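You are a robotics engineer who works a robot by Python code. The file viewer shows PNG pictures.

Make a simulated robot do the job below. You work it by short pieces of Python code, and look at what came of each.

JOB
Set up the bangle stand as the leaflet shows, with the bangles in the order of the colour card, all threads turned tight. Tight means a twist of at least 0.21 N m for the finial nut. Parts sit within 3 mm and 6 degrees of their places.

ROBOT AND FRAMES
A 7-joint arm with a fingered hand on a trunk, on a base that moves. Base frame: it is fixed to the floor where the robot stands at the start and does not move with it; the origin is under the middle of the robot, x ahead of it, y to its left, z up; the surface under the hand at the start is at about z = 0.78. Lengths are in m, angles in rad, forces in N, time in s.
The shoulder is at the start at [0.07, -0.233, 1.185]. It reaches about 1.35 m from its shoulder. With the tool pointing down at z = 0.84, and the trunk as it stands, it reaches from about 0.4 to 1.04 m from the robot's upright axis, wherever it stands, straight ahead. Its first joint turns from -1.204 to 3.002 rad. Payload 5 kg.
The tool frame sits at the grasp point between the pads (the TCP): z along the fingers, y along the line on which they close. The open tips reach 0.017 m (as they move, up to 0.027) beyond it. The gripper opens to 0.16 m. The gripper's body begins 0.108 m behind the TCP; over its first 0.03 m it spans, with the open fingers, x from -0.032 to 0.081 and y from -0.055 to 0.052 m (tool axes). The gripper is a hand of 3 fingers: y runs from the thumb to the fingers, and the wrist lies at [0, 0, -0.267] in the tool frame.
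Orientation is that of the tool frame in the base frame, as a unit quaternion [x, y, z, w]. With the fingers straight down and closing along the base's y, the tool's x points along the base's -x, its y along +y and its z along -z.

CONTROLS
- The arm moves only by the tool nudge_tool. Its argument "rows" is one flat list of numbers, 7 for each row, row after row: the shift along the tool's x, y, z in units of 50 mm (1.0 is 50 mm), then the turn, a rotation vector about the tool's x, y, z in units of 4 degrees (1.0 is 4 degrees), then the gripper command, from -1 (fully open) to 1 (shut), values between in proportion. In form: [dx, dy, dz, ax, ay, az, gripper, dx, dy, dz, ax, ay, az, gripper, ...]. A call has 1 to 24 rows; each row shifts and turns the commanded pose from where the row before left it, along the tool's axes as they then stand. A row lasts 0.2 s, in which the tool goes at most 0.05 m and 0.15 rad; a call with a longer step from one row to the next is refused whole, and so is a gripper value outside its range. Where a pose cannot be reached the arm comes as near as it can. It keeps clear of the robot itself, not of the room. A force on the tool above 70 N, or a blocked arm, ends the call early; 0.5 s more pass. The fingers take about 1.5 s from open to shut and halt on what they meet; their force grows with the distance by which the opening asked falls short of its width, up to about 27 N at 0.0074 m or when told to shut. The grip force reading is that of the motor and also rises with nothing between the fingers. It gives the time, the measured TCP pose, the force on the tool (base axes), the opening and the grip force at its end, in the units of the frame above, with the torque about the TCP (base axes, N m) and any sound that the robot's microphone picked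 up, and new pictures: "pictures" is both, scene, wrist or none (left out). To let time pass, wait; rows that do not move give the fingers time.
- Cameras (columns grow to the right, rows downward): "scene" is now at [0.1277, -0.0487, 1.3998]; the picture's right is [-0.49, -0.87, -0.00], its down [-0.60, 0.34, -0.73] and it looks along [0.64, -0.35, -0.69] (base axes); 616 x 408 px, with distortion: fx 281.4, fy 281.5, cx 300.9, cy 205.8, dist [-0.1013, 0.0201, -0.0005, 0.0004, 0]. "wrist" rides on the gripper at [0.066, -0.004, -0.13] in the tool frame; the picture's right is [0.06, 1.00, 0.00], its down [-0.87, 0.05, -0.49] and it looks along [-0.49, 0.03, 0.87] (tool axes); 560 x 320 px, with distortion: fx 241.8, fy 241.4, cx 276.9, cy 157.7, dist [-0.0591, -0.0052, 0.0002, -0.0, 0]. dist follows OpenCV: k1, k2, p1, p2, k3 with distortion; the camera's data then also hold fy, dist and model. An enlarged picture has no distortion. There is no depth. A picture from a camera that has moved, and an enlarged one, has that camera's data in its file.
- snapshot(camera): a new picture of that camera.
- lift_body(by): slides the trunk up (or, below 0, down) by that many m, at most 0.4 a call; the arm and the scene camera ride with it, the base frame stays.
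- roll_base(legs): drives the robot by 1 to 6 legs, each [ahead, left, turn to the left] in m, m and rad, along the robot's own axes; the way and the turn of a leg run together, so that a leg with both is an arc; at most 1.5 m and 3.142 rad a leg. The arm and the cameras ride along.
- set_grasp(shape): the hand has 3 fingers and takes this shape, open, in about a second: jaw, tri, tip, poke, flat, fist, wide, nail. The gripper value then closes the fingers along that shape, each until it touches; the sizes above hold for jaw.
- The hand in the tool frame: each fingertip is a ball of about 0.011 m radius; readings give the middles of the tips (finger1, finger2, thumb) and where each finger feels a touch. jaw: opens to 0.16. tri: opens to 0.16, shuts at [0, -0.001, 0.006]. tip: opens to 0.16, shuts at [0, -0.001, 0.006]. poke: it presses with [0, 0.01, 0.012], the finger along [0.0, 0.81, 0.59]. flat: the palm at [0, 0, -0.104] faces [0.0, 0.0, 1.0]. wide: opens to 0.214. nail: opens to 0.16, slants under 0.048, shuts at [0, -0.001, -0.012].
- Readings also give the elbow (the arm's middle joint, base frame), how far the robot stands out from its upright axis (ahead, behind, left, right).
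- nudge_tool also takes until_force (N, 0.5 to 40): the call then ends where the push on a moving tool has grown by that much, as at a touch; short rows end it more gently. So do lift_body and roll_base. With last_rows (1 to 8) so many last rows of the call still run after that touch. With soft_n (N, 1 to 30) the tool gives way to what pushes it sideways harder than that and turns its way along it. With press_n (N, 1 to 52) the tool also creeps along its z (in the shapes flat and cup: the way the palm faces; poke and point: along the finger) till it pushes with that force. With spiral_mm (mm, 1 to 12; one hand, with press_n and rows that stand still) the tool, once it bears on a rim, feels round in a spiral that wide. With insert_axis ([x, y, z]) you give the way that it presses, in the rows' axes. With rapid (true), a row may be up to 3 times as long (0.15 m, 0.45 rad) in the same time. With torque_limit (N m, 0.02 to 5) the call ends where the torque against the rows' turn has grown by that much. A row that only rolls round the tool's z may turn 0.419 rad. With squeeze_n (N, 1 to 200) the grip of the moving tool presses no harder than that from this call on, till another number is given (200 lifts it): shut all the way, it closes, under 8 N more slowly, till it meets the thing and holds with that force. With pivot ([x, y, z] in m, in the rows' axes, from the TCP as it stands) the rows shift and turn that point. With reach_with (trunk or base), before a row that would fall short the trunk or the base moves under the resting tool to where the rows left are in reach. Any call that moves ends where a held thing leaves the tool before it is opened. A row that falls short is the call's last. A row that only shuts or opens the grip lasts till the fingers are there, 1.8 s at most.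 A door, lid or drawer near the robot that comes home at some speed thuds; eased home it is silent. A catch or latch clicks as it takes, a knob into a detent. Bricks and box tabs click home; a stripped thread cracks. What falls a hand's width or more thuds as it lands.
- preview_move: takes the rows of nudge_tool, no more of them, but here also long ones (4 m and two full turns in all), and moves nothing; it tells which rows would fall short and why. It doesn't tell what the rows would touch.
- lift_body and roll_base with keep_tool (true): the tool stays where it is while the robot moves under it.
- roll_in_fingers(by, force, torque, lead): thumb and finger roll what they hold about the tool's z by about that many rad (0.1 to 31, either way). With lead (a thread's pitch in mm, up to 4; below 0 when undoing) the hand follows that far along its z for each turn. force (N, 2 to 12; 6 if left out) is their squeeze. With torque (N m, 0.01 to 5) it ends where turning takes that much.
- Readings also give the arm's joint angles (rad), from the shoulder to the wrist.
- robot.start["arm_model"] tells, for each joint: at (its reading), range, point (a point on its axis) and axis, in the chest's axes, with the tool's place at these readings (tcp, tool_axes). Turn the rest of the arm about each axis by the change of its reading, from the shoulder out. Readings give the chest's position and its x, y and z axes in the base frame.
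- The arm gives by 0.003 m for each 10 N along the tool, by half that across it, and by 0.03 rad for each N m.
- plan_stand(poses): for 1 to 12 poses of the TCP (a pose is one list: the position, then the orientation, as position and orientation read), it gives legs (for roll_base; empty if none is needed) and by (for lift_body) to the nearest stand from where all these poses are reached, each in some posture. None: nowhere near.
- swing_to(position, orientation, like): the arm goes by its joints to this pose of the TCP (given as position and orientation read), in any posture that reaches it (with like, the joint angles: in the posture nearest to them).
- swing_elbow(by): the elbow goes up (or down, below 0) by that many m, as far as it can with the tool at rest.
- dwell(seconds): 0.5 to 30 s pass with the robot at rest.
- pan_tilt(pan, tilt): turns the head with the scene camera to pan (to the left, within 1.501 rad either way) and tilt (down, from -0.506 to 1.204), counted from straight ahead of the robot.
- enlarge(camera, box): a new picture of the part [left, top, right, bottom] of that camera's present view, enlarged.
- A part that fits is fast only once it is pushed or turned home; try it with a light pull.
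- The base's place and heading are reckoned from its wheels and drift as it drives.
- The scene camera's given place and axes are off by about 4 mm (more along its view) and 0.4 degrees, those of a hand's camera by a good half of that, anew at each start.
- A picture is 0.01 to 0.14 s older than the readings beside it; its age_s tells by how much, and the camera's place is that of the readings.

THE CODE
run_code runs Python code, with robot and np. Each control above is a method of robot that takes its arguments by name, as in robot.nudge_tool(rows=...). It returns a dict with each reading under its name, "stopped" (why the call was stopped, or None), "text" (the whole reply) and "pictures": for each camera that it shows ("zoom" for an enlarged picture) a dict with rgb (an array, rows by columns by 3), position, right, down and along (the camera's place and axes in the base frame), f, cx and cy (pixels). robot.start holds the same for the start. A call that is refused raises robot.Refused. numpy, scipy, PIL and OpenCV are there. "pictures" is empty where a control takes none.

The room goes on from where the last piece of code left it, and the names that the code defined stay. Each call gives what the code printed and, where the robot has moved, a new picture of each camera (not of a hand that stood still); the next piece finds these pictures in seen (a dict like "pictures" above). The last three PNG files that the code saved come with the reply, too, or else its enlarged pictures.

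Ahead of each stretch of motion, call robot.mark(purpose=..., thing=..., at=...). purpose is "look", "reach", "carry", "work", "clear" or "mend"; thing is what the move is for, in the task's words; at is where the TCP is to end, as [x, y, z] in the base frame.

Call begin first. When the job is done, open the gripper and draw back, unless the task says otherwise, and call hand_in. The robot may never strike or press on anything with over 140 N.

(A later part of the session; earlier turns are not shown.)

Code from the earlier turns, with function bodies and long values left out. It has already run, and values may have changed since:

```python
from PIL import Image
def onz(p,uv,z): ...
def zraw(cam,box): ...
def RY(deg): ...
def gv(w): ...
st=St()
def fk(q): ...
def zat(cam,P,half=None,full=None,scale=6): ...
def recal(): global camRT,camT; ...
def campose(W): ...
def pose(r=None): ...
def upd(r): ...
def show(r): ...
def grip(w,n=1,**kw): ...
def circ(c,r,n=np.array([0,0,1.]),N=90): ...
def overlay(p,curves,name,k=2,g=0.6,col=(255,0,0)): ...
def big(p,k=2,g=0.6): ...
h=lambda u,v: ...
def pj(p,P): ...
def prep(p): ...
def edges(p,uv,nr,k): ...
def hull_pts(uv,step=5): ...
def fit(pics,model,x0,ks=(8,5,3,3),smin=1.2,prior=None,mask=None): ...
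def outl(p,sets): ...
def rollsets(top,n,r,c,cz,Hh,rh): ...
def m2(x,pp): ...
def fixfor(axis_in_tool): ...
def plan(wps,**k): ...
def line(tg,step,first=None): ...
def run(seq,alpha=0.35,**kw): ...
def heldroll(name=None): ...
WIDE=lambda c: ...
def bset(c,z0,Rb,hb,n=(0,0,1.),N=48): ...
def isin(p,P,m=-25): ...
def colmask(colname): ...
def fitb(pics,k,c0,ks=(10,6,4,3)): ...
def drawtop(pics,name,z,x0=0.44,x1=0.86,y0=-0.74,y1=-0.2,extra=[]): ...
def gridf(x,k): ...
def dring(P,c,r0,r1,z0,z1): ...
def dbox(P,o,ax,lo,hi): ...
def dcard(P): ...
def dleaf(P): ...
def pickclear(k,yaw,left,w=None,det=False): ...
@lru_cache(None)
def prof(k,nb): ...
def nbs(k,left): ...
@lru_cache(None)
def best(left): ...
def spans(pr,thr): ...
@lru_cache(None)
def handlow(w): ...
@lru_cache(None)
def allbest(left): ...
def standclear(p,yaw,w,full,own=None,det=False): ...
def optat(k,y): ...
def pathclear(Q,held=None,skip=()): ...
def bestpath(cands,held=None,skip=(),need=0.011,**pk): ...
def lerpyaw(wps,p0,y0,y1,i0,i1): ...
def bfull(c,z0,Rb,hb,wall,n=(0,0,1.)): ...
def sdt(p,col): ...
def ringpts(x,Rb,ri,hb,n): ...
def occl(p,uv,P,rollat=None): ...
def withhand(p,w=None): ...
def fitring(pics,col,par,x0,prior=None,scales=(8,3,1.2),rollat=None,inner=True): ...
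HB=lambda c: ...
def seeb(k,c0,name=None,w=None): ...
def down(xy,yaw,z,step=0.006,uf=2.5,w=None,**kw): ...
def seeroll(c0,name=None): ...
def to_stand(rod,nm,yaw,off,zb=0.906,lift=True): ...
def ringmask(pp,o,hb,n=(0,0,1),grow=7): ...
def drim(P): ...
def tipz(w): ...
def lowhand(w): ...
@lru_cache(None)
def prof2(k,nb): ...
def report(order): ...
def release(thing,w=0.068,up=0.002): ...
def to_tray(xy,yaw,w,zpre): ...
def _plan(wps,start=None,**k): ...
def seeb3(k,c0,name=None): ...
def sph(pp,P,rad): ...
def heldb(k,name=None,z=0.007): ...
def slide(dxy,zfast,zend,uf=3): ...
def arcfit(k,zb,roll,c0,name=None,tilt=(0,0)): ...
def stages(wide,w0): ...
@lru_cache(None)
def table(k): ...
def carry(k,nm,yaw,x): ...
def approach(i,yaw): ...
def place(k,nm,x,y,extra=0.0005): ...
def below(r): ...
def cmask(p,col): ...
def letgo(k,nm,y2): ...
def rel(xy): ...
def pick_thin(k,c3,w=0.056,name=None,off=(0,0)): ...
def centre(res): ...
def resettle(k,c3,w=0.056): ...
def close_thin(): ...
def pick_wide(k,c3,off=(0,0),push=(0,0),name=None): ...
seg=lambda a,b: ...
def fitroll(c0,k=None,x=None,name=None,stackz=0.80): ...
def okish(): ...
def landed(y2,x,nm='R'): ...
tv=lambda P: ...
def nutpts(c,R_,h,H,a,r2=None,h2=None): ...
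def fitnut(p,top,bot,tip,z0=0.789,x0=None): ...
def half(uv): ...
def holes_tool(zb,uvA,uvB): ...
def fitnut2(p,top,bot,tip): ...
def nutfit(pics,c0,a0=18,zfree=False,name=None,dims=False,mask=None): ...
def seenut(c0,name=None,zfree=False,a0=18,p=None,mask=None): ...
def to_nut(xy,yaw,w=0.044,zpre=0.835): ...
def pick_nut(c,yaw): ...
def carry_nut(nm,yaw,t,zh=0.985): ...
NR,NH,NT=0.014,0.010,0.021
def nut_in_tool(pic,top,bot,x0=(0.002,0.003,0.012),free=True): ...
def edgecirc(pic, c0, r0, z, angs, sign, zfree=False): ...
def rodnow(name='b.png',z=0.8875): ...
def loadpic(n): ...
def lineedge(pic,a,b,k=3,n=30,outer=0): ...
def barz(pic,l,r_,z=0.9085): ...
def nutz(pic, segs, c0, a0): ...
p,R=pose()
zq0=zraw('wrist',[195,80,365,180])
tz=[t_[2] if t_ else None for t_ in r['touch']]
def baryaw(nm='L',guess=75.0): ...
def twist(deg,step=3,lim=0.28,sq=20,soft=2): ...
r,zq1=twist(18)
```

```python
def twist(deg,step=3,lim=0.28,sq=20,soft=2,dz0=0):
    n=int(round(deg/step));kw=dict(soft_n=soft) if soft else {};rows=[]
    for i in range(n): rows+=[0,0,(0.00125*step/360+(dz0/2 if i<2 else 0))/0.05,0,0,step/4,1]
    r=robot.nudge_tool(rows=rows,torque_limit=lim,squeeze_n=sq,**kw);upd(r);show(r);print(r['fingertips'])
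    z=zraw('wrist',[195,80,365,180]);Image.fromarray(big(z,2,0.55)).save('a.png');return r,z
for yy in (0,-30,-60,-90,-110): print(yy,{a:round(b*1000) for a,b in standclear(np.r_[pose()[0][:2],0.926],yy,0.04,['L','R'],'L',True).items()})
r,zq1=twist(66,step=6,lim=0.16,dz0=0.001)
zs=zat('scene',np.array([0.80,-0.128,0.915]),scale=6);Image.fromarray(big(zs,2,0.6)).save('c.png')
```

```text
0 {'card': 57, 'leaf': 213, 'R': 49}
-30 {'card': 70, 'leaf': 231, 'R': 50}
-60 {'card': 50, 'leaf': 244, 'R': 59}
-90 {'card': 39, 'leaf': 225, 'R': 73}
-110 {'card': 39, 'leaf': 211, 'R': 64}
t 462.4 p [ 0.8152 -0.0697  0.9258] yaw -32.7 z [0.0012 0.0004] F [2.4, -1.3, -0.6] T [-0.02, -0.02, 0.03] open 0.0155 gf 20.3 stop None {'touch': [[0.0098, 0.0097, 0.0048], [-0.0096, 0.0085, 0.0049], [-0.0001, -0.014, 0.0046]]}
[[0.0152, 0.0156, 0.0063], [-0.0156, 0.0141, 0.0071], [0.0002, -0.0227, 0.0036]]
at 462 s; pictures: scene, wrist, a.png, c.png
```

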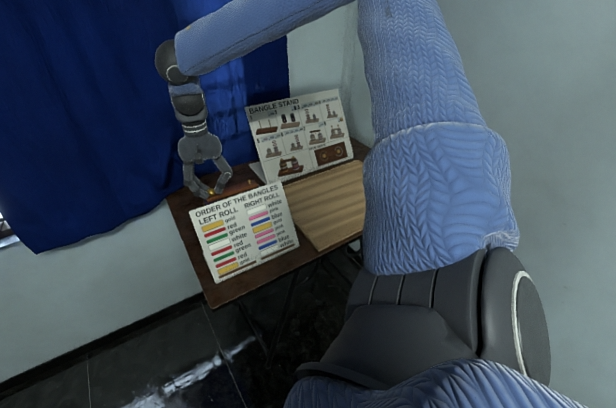

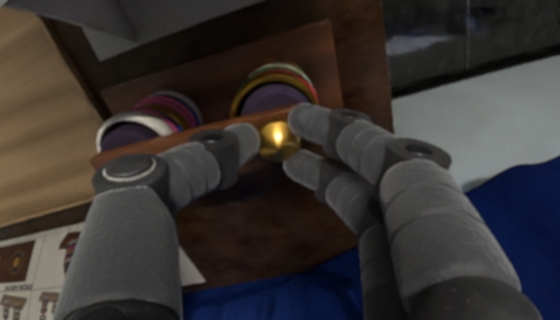

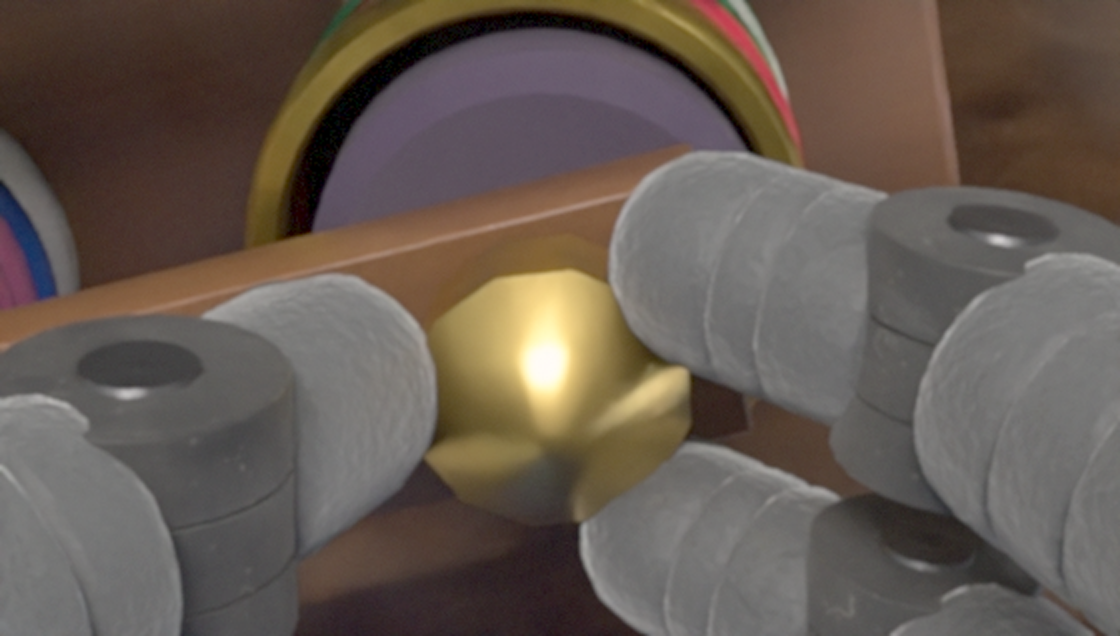

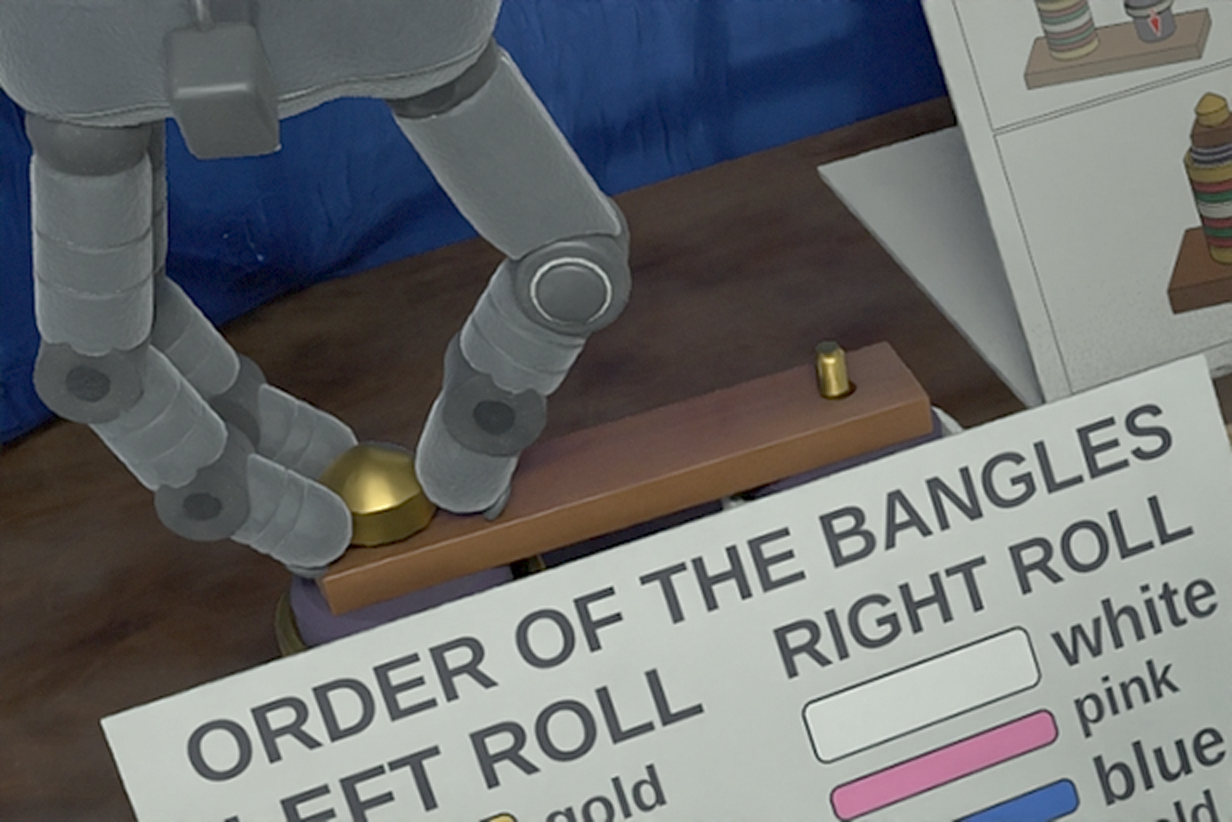

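```python
print(r["joints allow a turn about the tool's z of"] if "joints allow a turn about the tool's z of" in r else r['joint angles'])
r,zq1=twist(72,step=6,lim=0.16);print(r['joint angles'])
zs=zat('scene',np.array([0.80,-0.128,0.915]),scale=6);Image.fromarray(big(zs,2,0.6)).save('c.png')
```

```text
[1.396, -4.712]
t 465.3 p [ 0.8146 -0.0698  0.9258] yaw -104.9 z [-0.0009 -0.0083] F [1.2, -2.0, 0.7] T [0.0, 0.05, 0.0] open 0.0161 gf 19.8 stop None {'touch': [[0.0098, 0.0094, 0.0052], [-0.0101, 0.0087, 0.0051], [-0.0001, -0.0133, 0.0046]]}
[[0.0149, 0.0139, 0.0059], [-0.0152, 0.014, 0.0063], [0.0002, -0.0227, 0.0036]]
[-0.761, 2.244, 0.616, 1.892, -1.178, 0.353, 2.845]
at 465 s; pictures: scene, wrist, a.png, c.png
```

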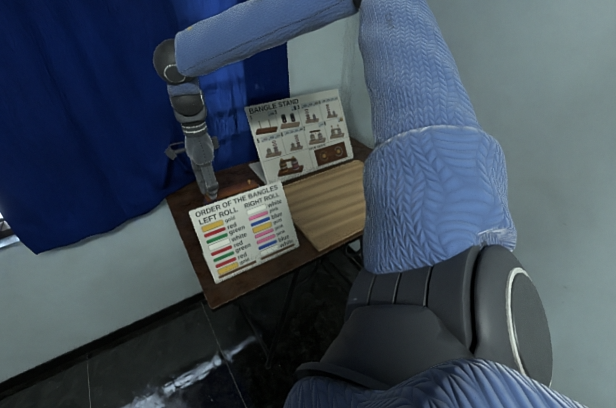

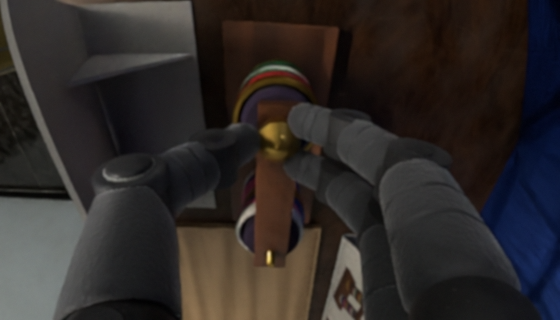

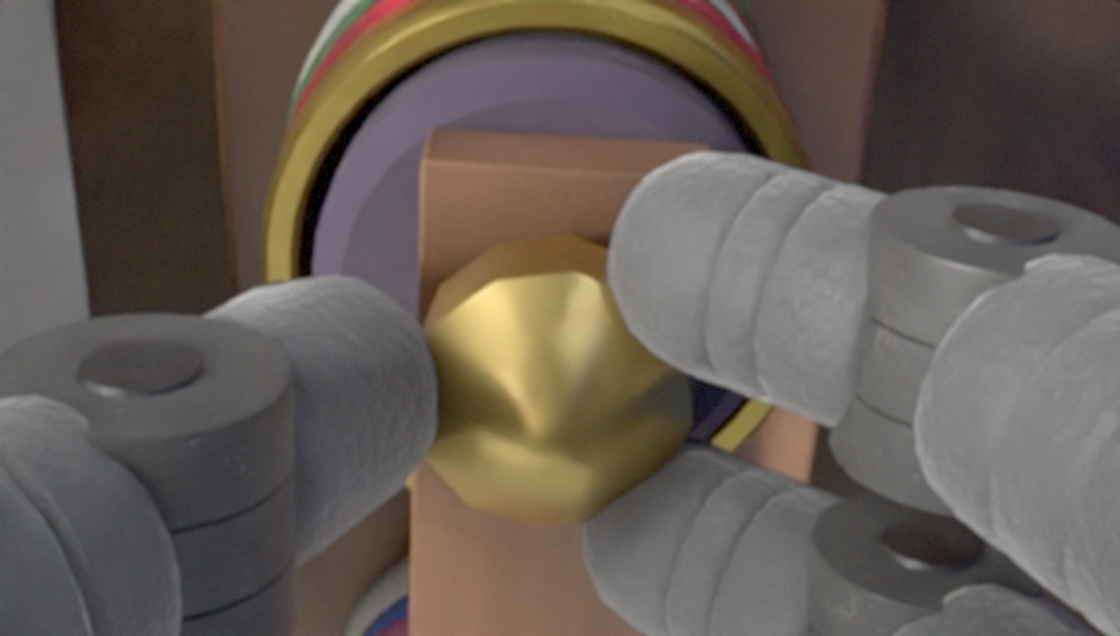

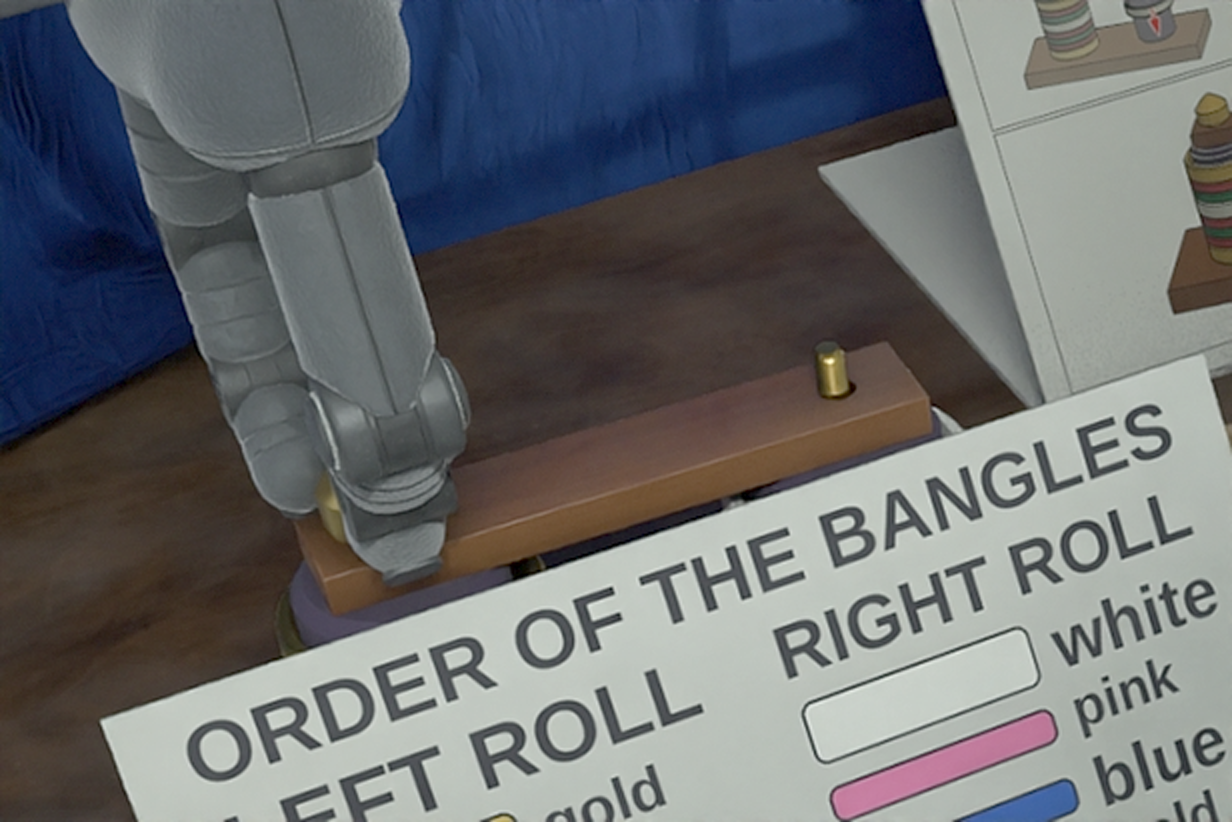

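```python
def windback(deg,w=0.037,up=0.002,shift=(0,0)):
    prof=np.sin(np.linspace(0,np.pi,int(np.ceil(deg/24))+5)[1:-1])**0.6;prof=prof/prof.sum()*deg;assert prof.max()<=24,prof
    rows=[0,0,0,0,0,0,gv(w),0,0,-up/0.05,0,0,0,gv(w)]
    for i,a in enumerate(prof): rows+=[0,0,(up/2/0.05 if i>=len(prof)-2 else 0),0,0,-a/4,gv(w)]
    r=robot.nudge_tool(rows=rows);upd(r);show(r);st.w=w;print(r['joint angles']);return r
def nutnow(name='a.png',z0=0.0135):
    p,R=pose();zq=zraw('wrist',[226,108,336,172]);best=None
    c0=p+R@[0.002,0.002,z0]
    for a0 in (0,10,20):
        def model(x,pic):
            B_,T_,A_=nutpts(x[:3],NR,NH,NT,x[3]*50);return [np.vstack([B_,T_,A_]),T_]
        x,e,M=fit([zq],model,[*c0,np.radians(a0)/50],ks=(20,12,6,3,2),prior=lambda x:np.array([(x[2]-c0[2])/0.004]))
        if best is None or e<best[1]: best=(x,e)
    x,e=best;overlay(zq,model(x,zq),name);t=R.T@(x[:3]-p);print('nut',x[:3],'ang %.1f e %.2f'%(np.degrees(x[3]*50)%30,e),'in tool',t);return t
r=windback(300)
t=nutnow()
```

```text
Traceback (most recent call last):
  File "code166", line 15, in <module>
    r=windback(300)
  File "code166", line 2, in windback
    prof=np.sin(np.linspace(0,np.pi,int(np.ceil(deg/24))+5)[1:-1])**0.6;prof=prof/prof.sum()*deg;assert prof.max()<=24,prof
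                                                                                                        ^^^^^^^^^^^^^^
AssertionError: [ 8.8148 13.2238 16.5761 19.2201 21.2758 22.7939 23.7977 24.2976 24.2976 23.7977 22.7939 21.2758 19.2201 16.5761 13.2238  8.8148]
at 465 s; pictures: none, as the robot has not moved
```

```python
def windback(deg,w=0.037,up=0.002):
    n=3
    while True:
        prof=np.sin(np.linspace(0,np.pi,n+2)[1:-1])**0.5;prof=prof/prof.sum()*deg
        if prof.max()<=23.9: break
        n+=1
    rows=[0,0,0,0,0,0,gv(w),0,0,-up/0.05,0,0,0,gv(w)]
    for i,a in enumerate(prof): rows+=[0,0,(up/2/0.05 if i>=len(prof)-2 else 0),0,0,-a/4,gv(w)]
    r=robot.nudge_tool(rows=rows);upd(r);show(r);st.w=w;print(r['joint angles']);return r
r=windback(300)
t=nutnow()
```

```text
t 470.3 p [ 0.8133 -0.0701  0.9263] yaw 195.4 z [-0.0003  0.0026] F [-0.2, -0.9, 0.0] T [0.01, 0.0, -0.02] open 0.0375 gf 0.0 stop None {}
[-0.642, 2.372, 0.367, 1.913, -0.944, 0.431, -2.332]
nut [ 0.8153 -0.0717  0.9132] ang 11.4 e 0.23 in tool [0.0015 0.0022 0.0132]
at 470 s; pictures: scene, wrist, a.png
```

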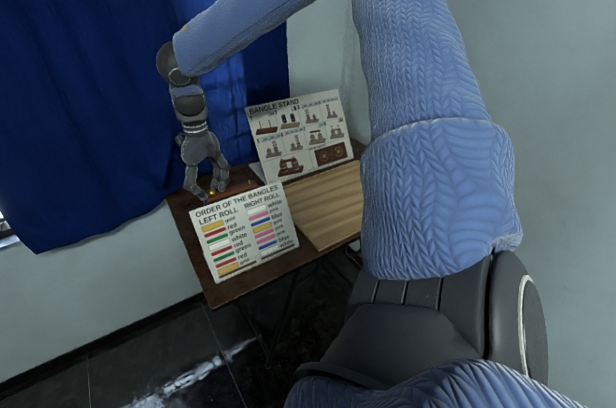

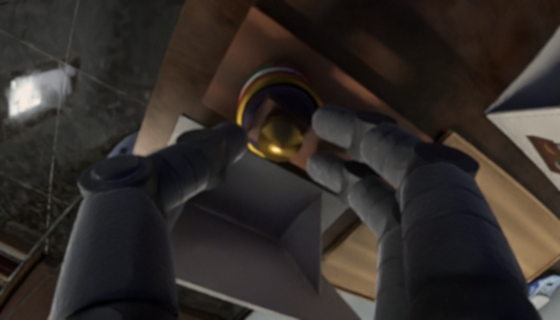

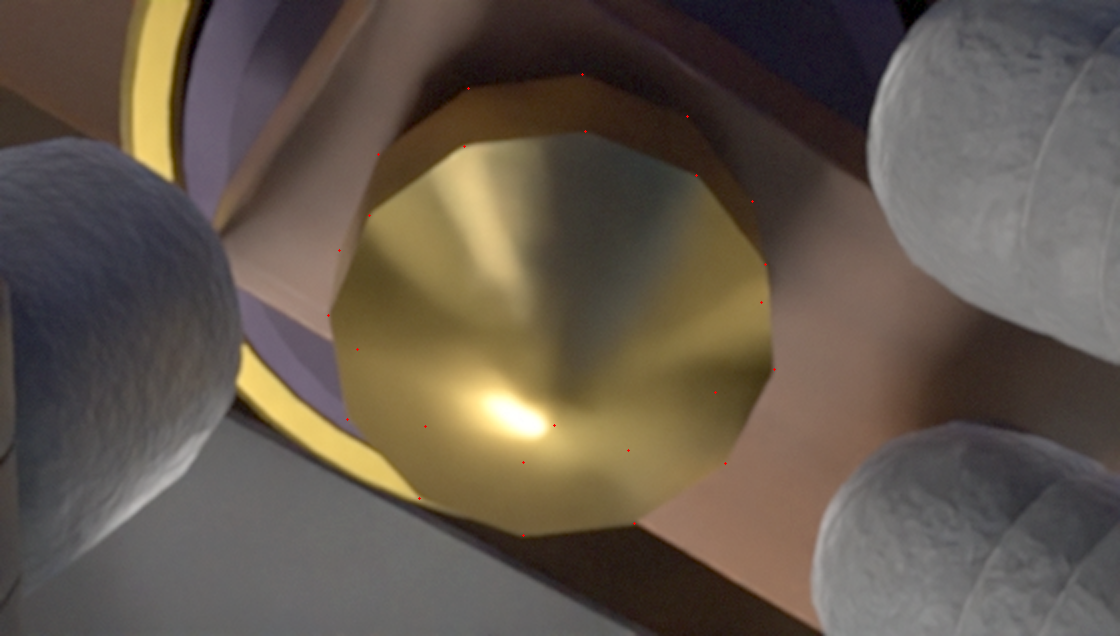

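```python
r=robot.nudge_tool(rows=[0,0,0,0,0,0,1],squeeze_n=10);upd(r);show(r);st.w=0
r,zq1=twist(240,step=10,lim=0.12,sq=10);print(r['joint angles'])
zs=zat('scene',np.array([0.80,-0.128,0.915]),scale=6);Image.fromarray(big(zs,2,0.6)).save('c.png')
```

```text
t 472.2 p [ 0.8138 -0.0693  0.9255] yaw 195.2 z [ 0.0047 -0.0028] F [0.2, -0.5, -0.3] T [0.0, 0.0, -0.01] open 0.0183 gf 7.8 stop None {'mean force': [0.12, -0.23, 0.21], 'touch': [[0.0102, 0.0102, 0.0056], [-0.0092, 0.0108, 0.005], [-0.0016, -0.0141, 0.0053]]}
t 477.1 p [ 0.8124 -0.0706  0.9254] yaw -6.9 z [-0.0013 -0.0036] F [-1.0, 0.6, -0.2] T [-0.01, 0.02, 0.09] open 0.0197 gf 10.2 stop stopped in row 21: the torque grew by the amount asked; the commanded pose is now the measured one {'touch': [[0.0087, 0.0094, 0.0039], [-0.0104, 0.0101, 0.0046], [0.0015, -0.0143, 0.0054]]}
[[0.0153, 0.0153, 0.0059], [-0.0147, 0.0168, 0.0063], [0.0, -0.0228, 0.004]]
[-0.773, 2.229, 0.637, 1.892, -1.192, 0.346, 1.129]
at 477 s; pictures: scene, wrist, a.png, c.png
```

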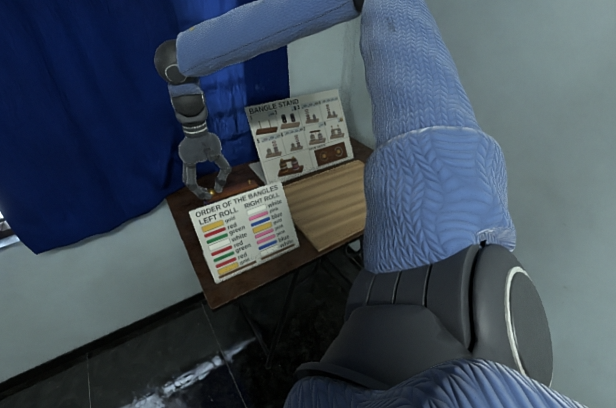

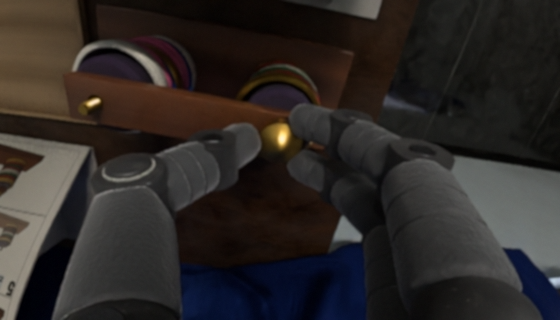

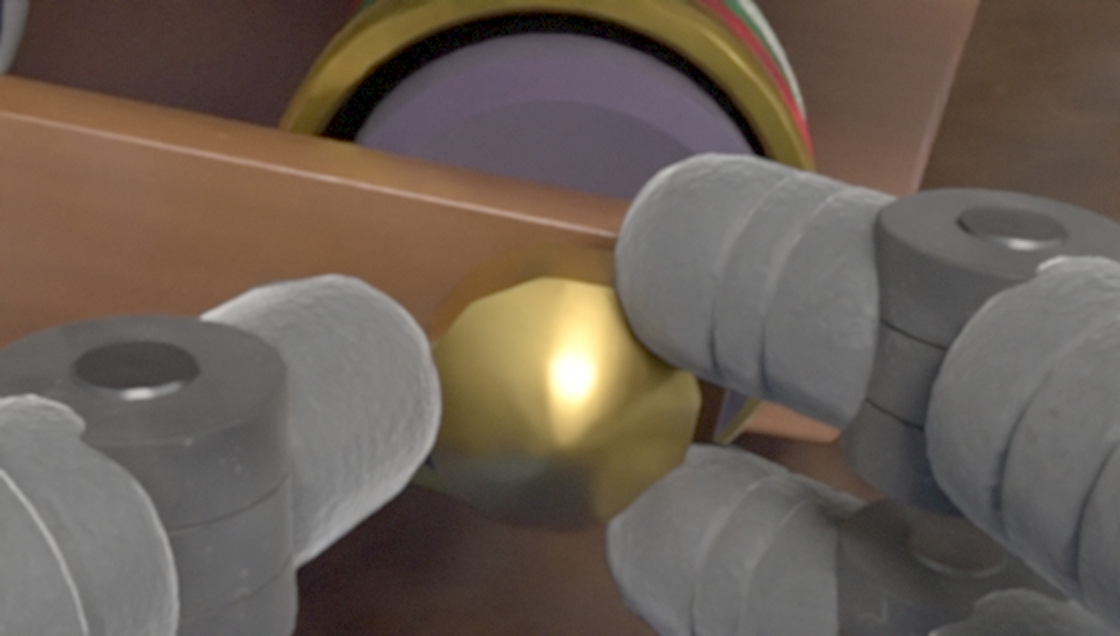

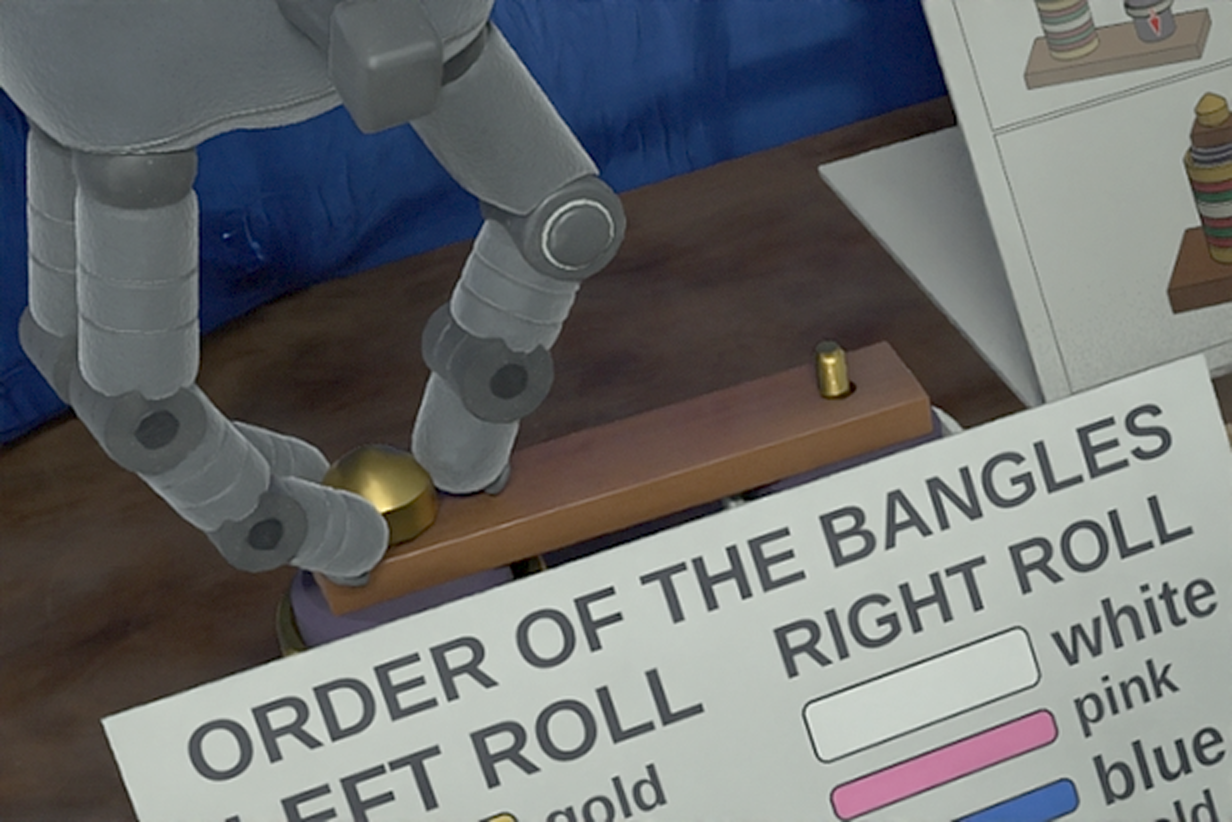

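```python
r=robot.nudge_tool(rows=[0,0,0,0,0,0,1]*2,squeeze_n=25);upd(r);show(r)
T0=r['ft_torque'][2]
r,zq1=twist(16,step=2,lim=round(0.29-T0,2),sq=25);print(r['joint angles'])
zs=zat('scene',np.array([0.80,-0.128,0.915]),scale=6);Image.fromarray(big(zs,2,0.6)).save('c.png')
```

```text
t 477.7 p [ 0.8124 -0.071   0.9254] yaw -6.9 z [-0.0014 -0.0036] F [-1.2, -0.2, 0.4] T [-0.02, -0.03, 0.13] open 0.0184 gf 25.1 stop None {'mean force': [-1.85, 0.38, -0.26], 'touch': [[0.0105, 0.0102, 0.0047], [-0.0115, 0.01, 0.0046], [0.001, -0.0128, 0.0045]]}
t 480.5 p [ 0.8132 -0.0697  0.9238] yaw -22.4 z [-0.0045 -0.0067] F [-1.7, 0.9, -0.2] T [-0.03, 0.0, 0.24] open 0.0183 gf 25.4 stop None {'touch': [[0.0084, 0.0098, 0.0055], [-0.0107, 0.0104, 0.0047], [-0.0002, -0.0123, 0.0054]]}
[[0.015, 0.0145, 0.005], [-0.0146, 0.0163, 0.0054], [-0.0004, -0.0221, 0.0042]]
[-0.782, 2.225, 0.653, 1.89, -1.208, 0.342, 1.398]
at 480 s; pictures: scene, wrist, a.png, c.png
```

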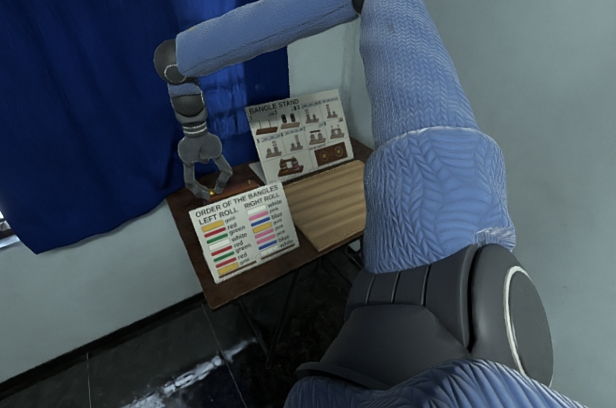

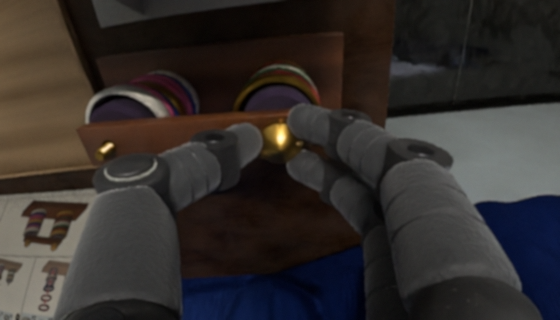

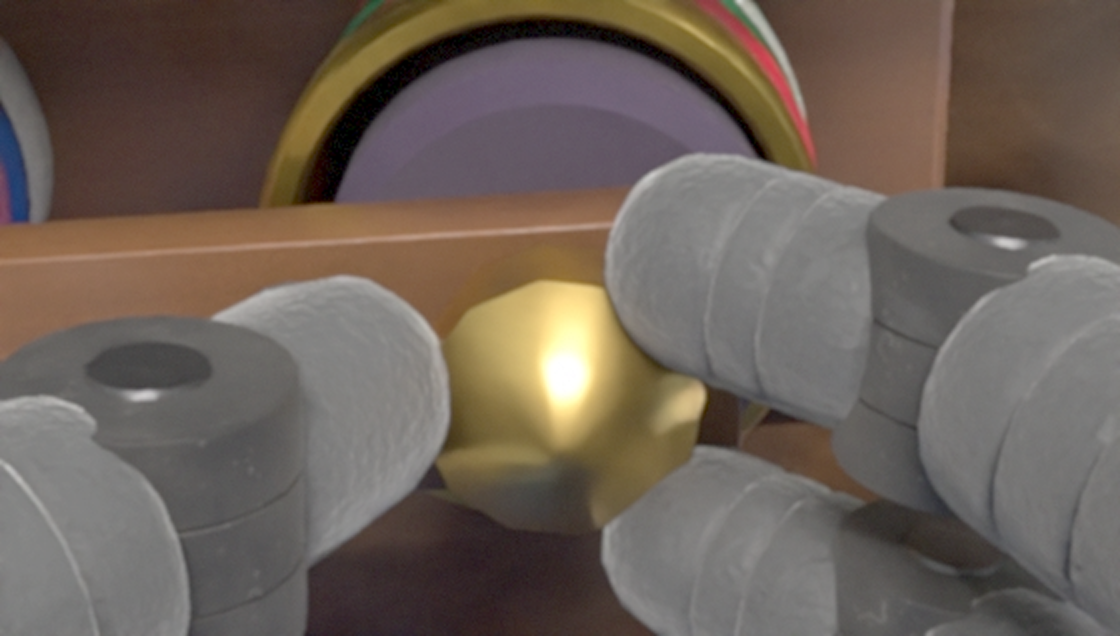

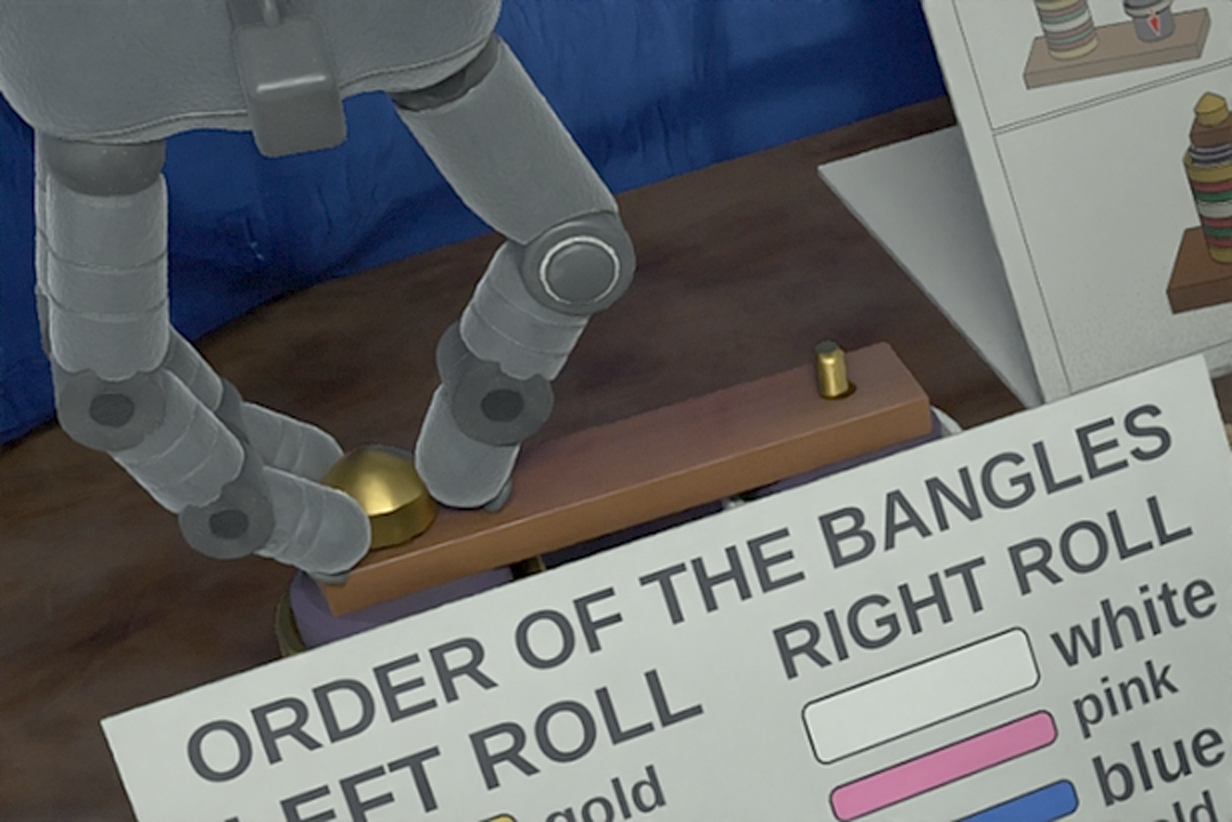

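```python
print([k_ for k_ in robot.snapshot(camera='wrist')])
r,zq1=twist(8,step=2,lim=0.10,sq=25)
zs=zat('scene',np.array([0.80,-0.128,0.915]),scale=6);Image.fromarray(big(zs,2,0.6)).save('c.png')
print([robot.snapshot(camera='wrist').get('ft_torque') for i in range(4)])
```

```text
['stopped', 'text', 'taken', 'pictures']
t 481.6 p [ 0.812  -0.0707  0.9257] yaw -30.2 z [ 0.0015 -0.0085] F [-0.7, 1.4, 0.7] T [0.04, 0.03, 0.26] open 0.018 gf 24.8 stop None {'touch': [[0.0085, 0.0098, 0.0045], [-0.0114, 0.0099, 0.0061], [-0.0012, -0.0134, 0.0052]]}
[[0.015, 0.0145, 0.005], [-0.015, 0.0164, 0.0055], [-0.0004, -0.0221, 0.0042]]
[None, None, None, None]
at 482 s; pictures: scene, wrist, a.png, c.png
```

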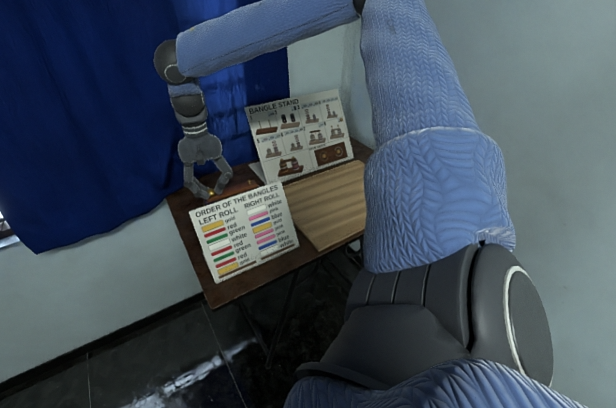

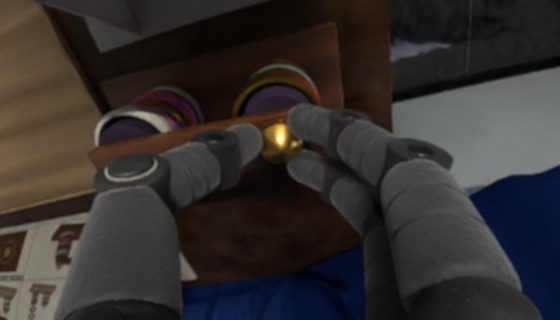

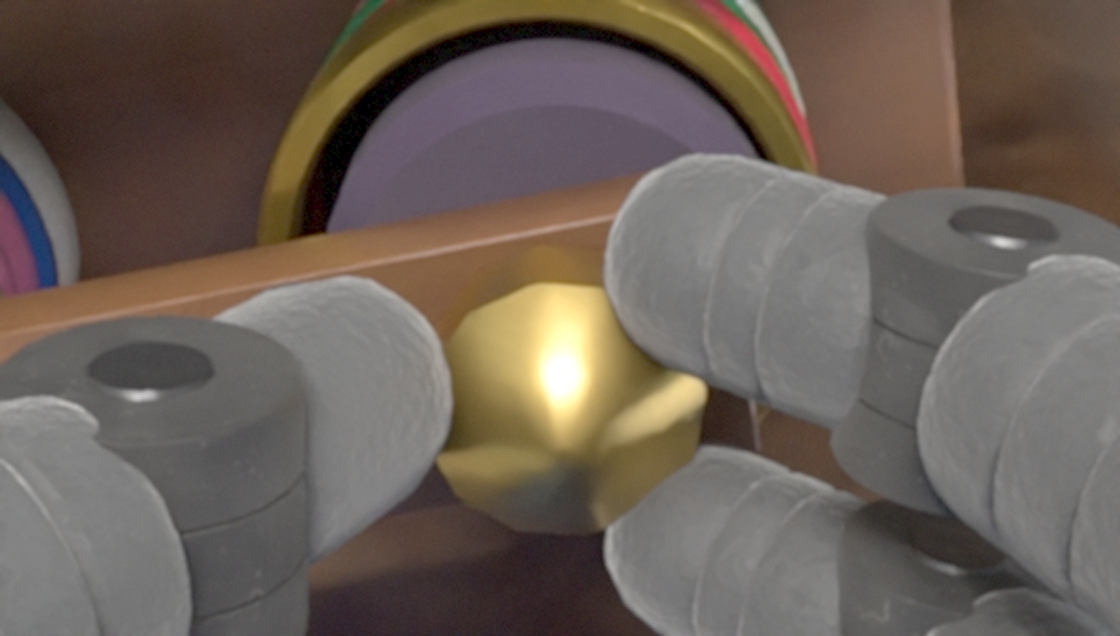

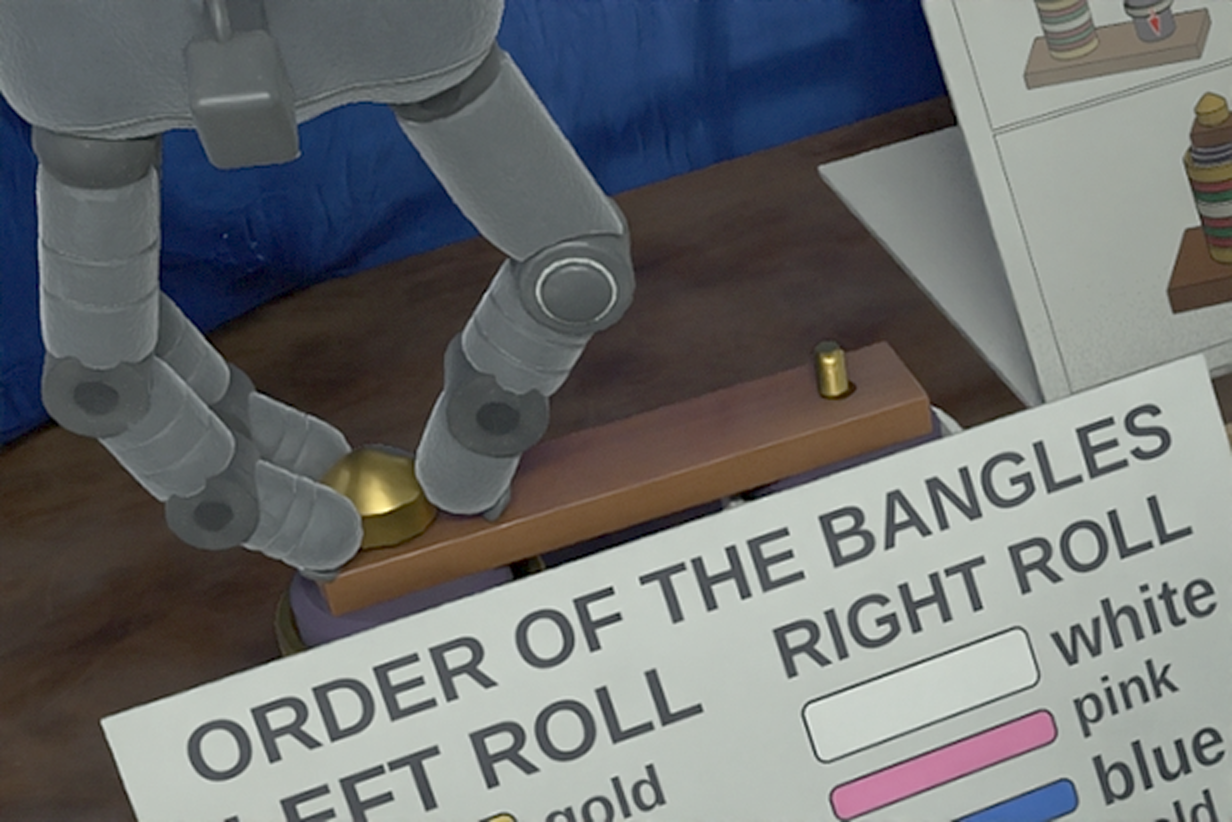

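```python
r,zq1=twist(6,step=2,lim=0.10,sq=25);print(r['text'][-200:])
zs=zat('scene',np.array([0.80,-0.128,0.915]),scale=6);Image.fromarray(big(zs,2,0.6)).save('c.png')
```

```text
t 482.5 p [ 0.8127 -0.0706  0.9254] yaw -36.1 z [-0.0045 -0.0099] F [-1.9, 1.9, 0.5] T [-0.01, 0.02, 0.27] open 0.018 gf 25.2 stop None {'touch': [[0.0085, 0.01, 0.0051], [-0.0108, 0.0114, 0.0059], [-0.0009, -0.0135, 0.0058]]}
[[0.015, 0.0145, 0.005], [-0.015, 0.0164, 0.0055], [-0.0004, -0.0221, 0.0042]]
ands out: [0.773, 0.28, 0.28, 0.775]
chest position: [0.0426, 0.2539, 1.1827]
chest axes: [[0.9832, 0.1823, -0.0037], [-0.1823, 0.9832, 0.0049], [0.0045, -0.0042, 1.0]]
head pan, tilt: [-0.948, 0.681]
at 482 s; pictures: scene, wrist, a.png, c.png
```

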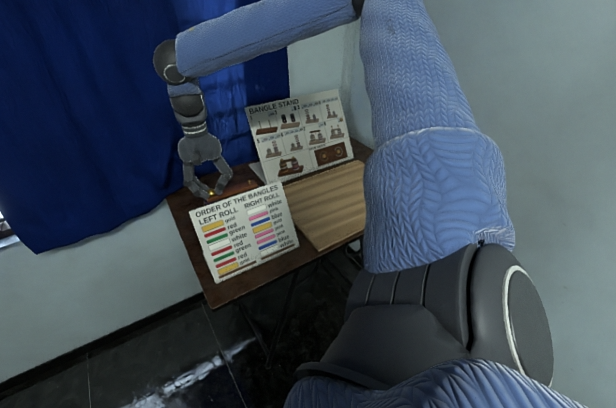

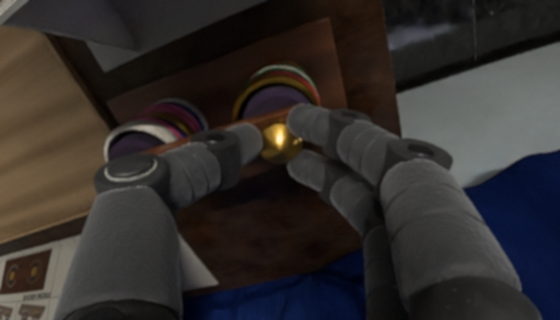

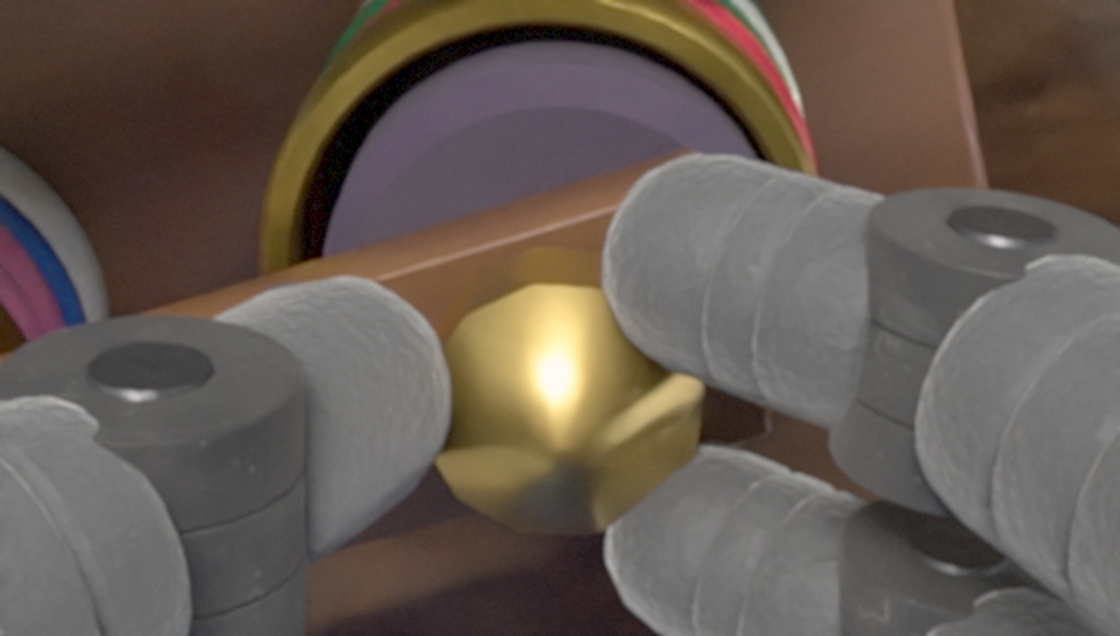

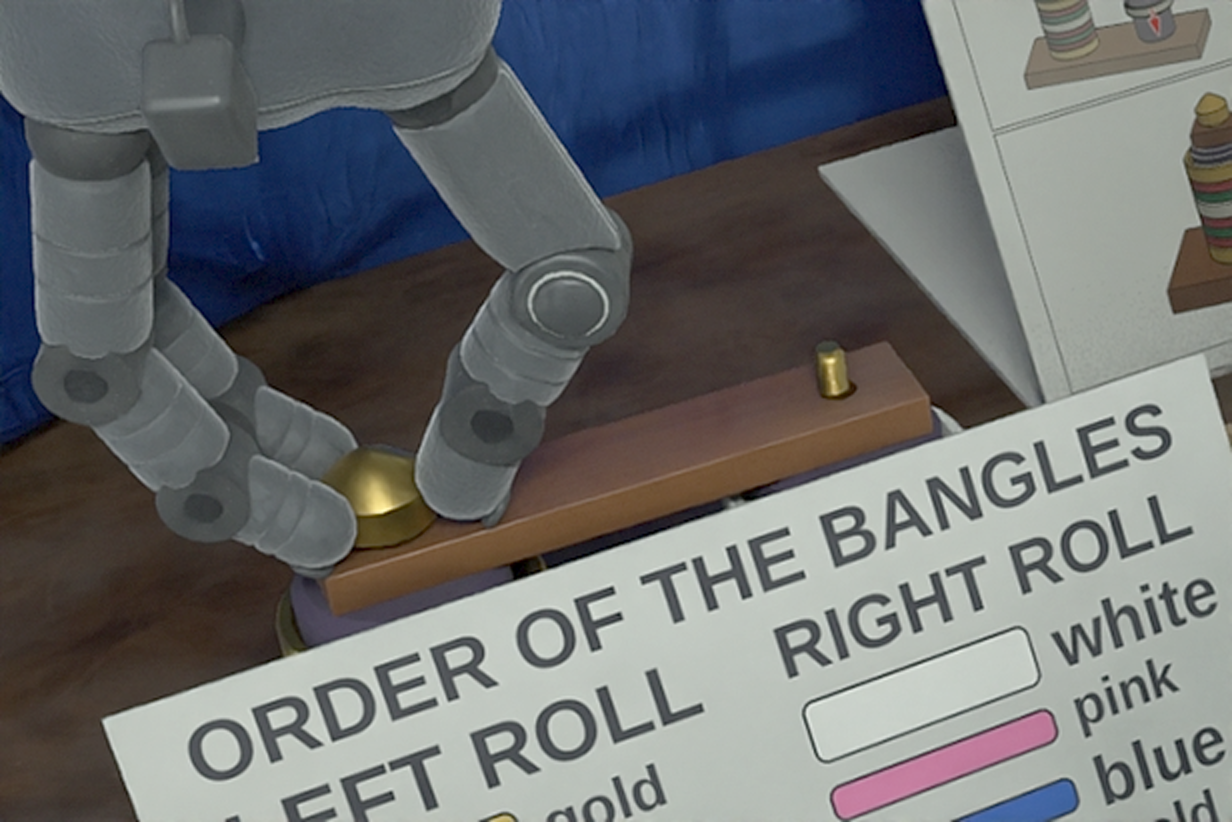

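```python
p,R=pose();robot.mark(purpose='clear',thing='left finial nut',at=[p[0],p[1],0.965])
r=robot.nudge_tool(rows=[0,0,0,0,0,0,gv(0.042)]*2);upd(r);show(r);st.w=0.042;print([k_ for k_ in r if 'sound' in k_])
p,R=pose();st.cp=p.copy();st.cR=R.copy()
t=nutnow('b.png');NUTL=p+R@t
zL=zraw('wrist',[215,52,345,126]);Image.fromarray(big(zL,2,0.5)).save('a.png')
zR=zraw('wrist',[95,85,225,165]);Image.fromarray(big(zR,2,0.5)).save('c.png')
```

```text
t 483.8 p [ 0.813  -0.0706  0.9253] yaw -36.6 z [-0.0027 -0.0076] F [0.6, 0.1, -0.8] T [-0.01, 0.03, -0.02] open 0.0431 gf 0.2 stop None {'mean force': [-1.39, 1.18, 0.15]}
[]
nut [ 0.8138 -0.0683  0.9128] ang 10.4 e 0.21 in tool [0.0008 0.0024 0.0125]
at 484 s; pictures: scene, wrist, b.png, a.png, c.png
```

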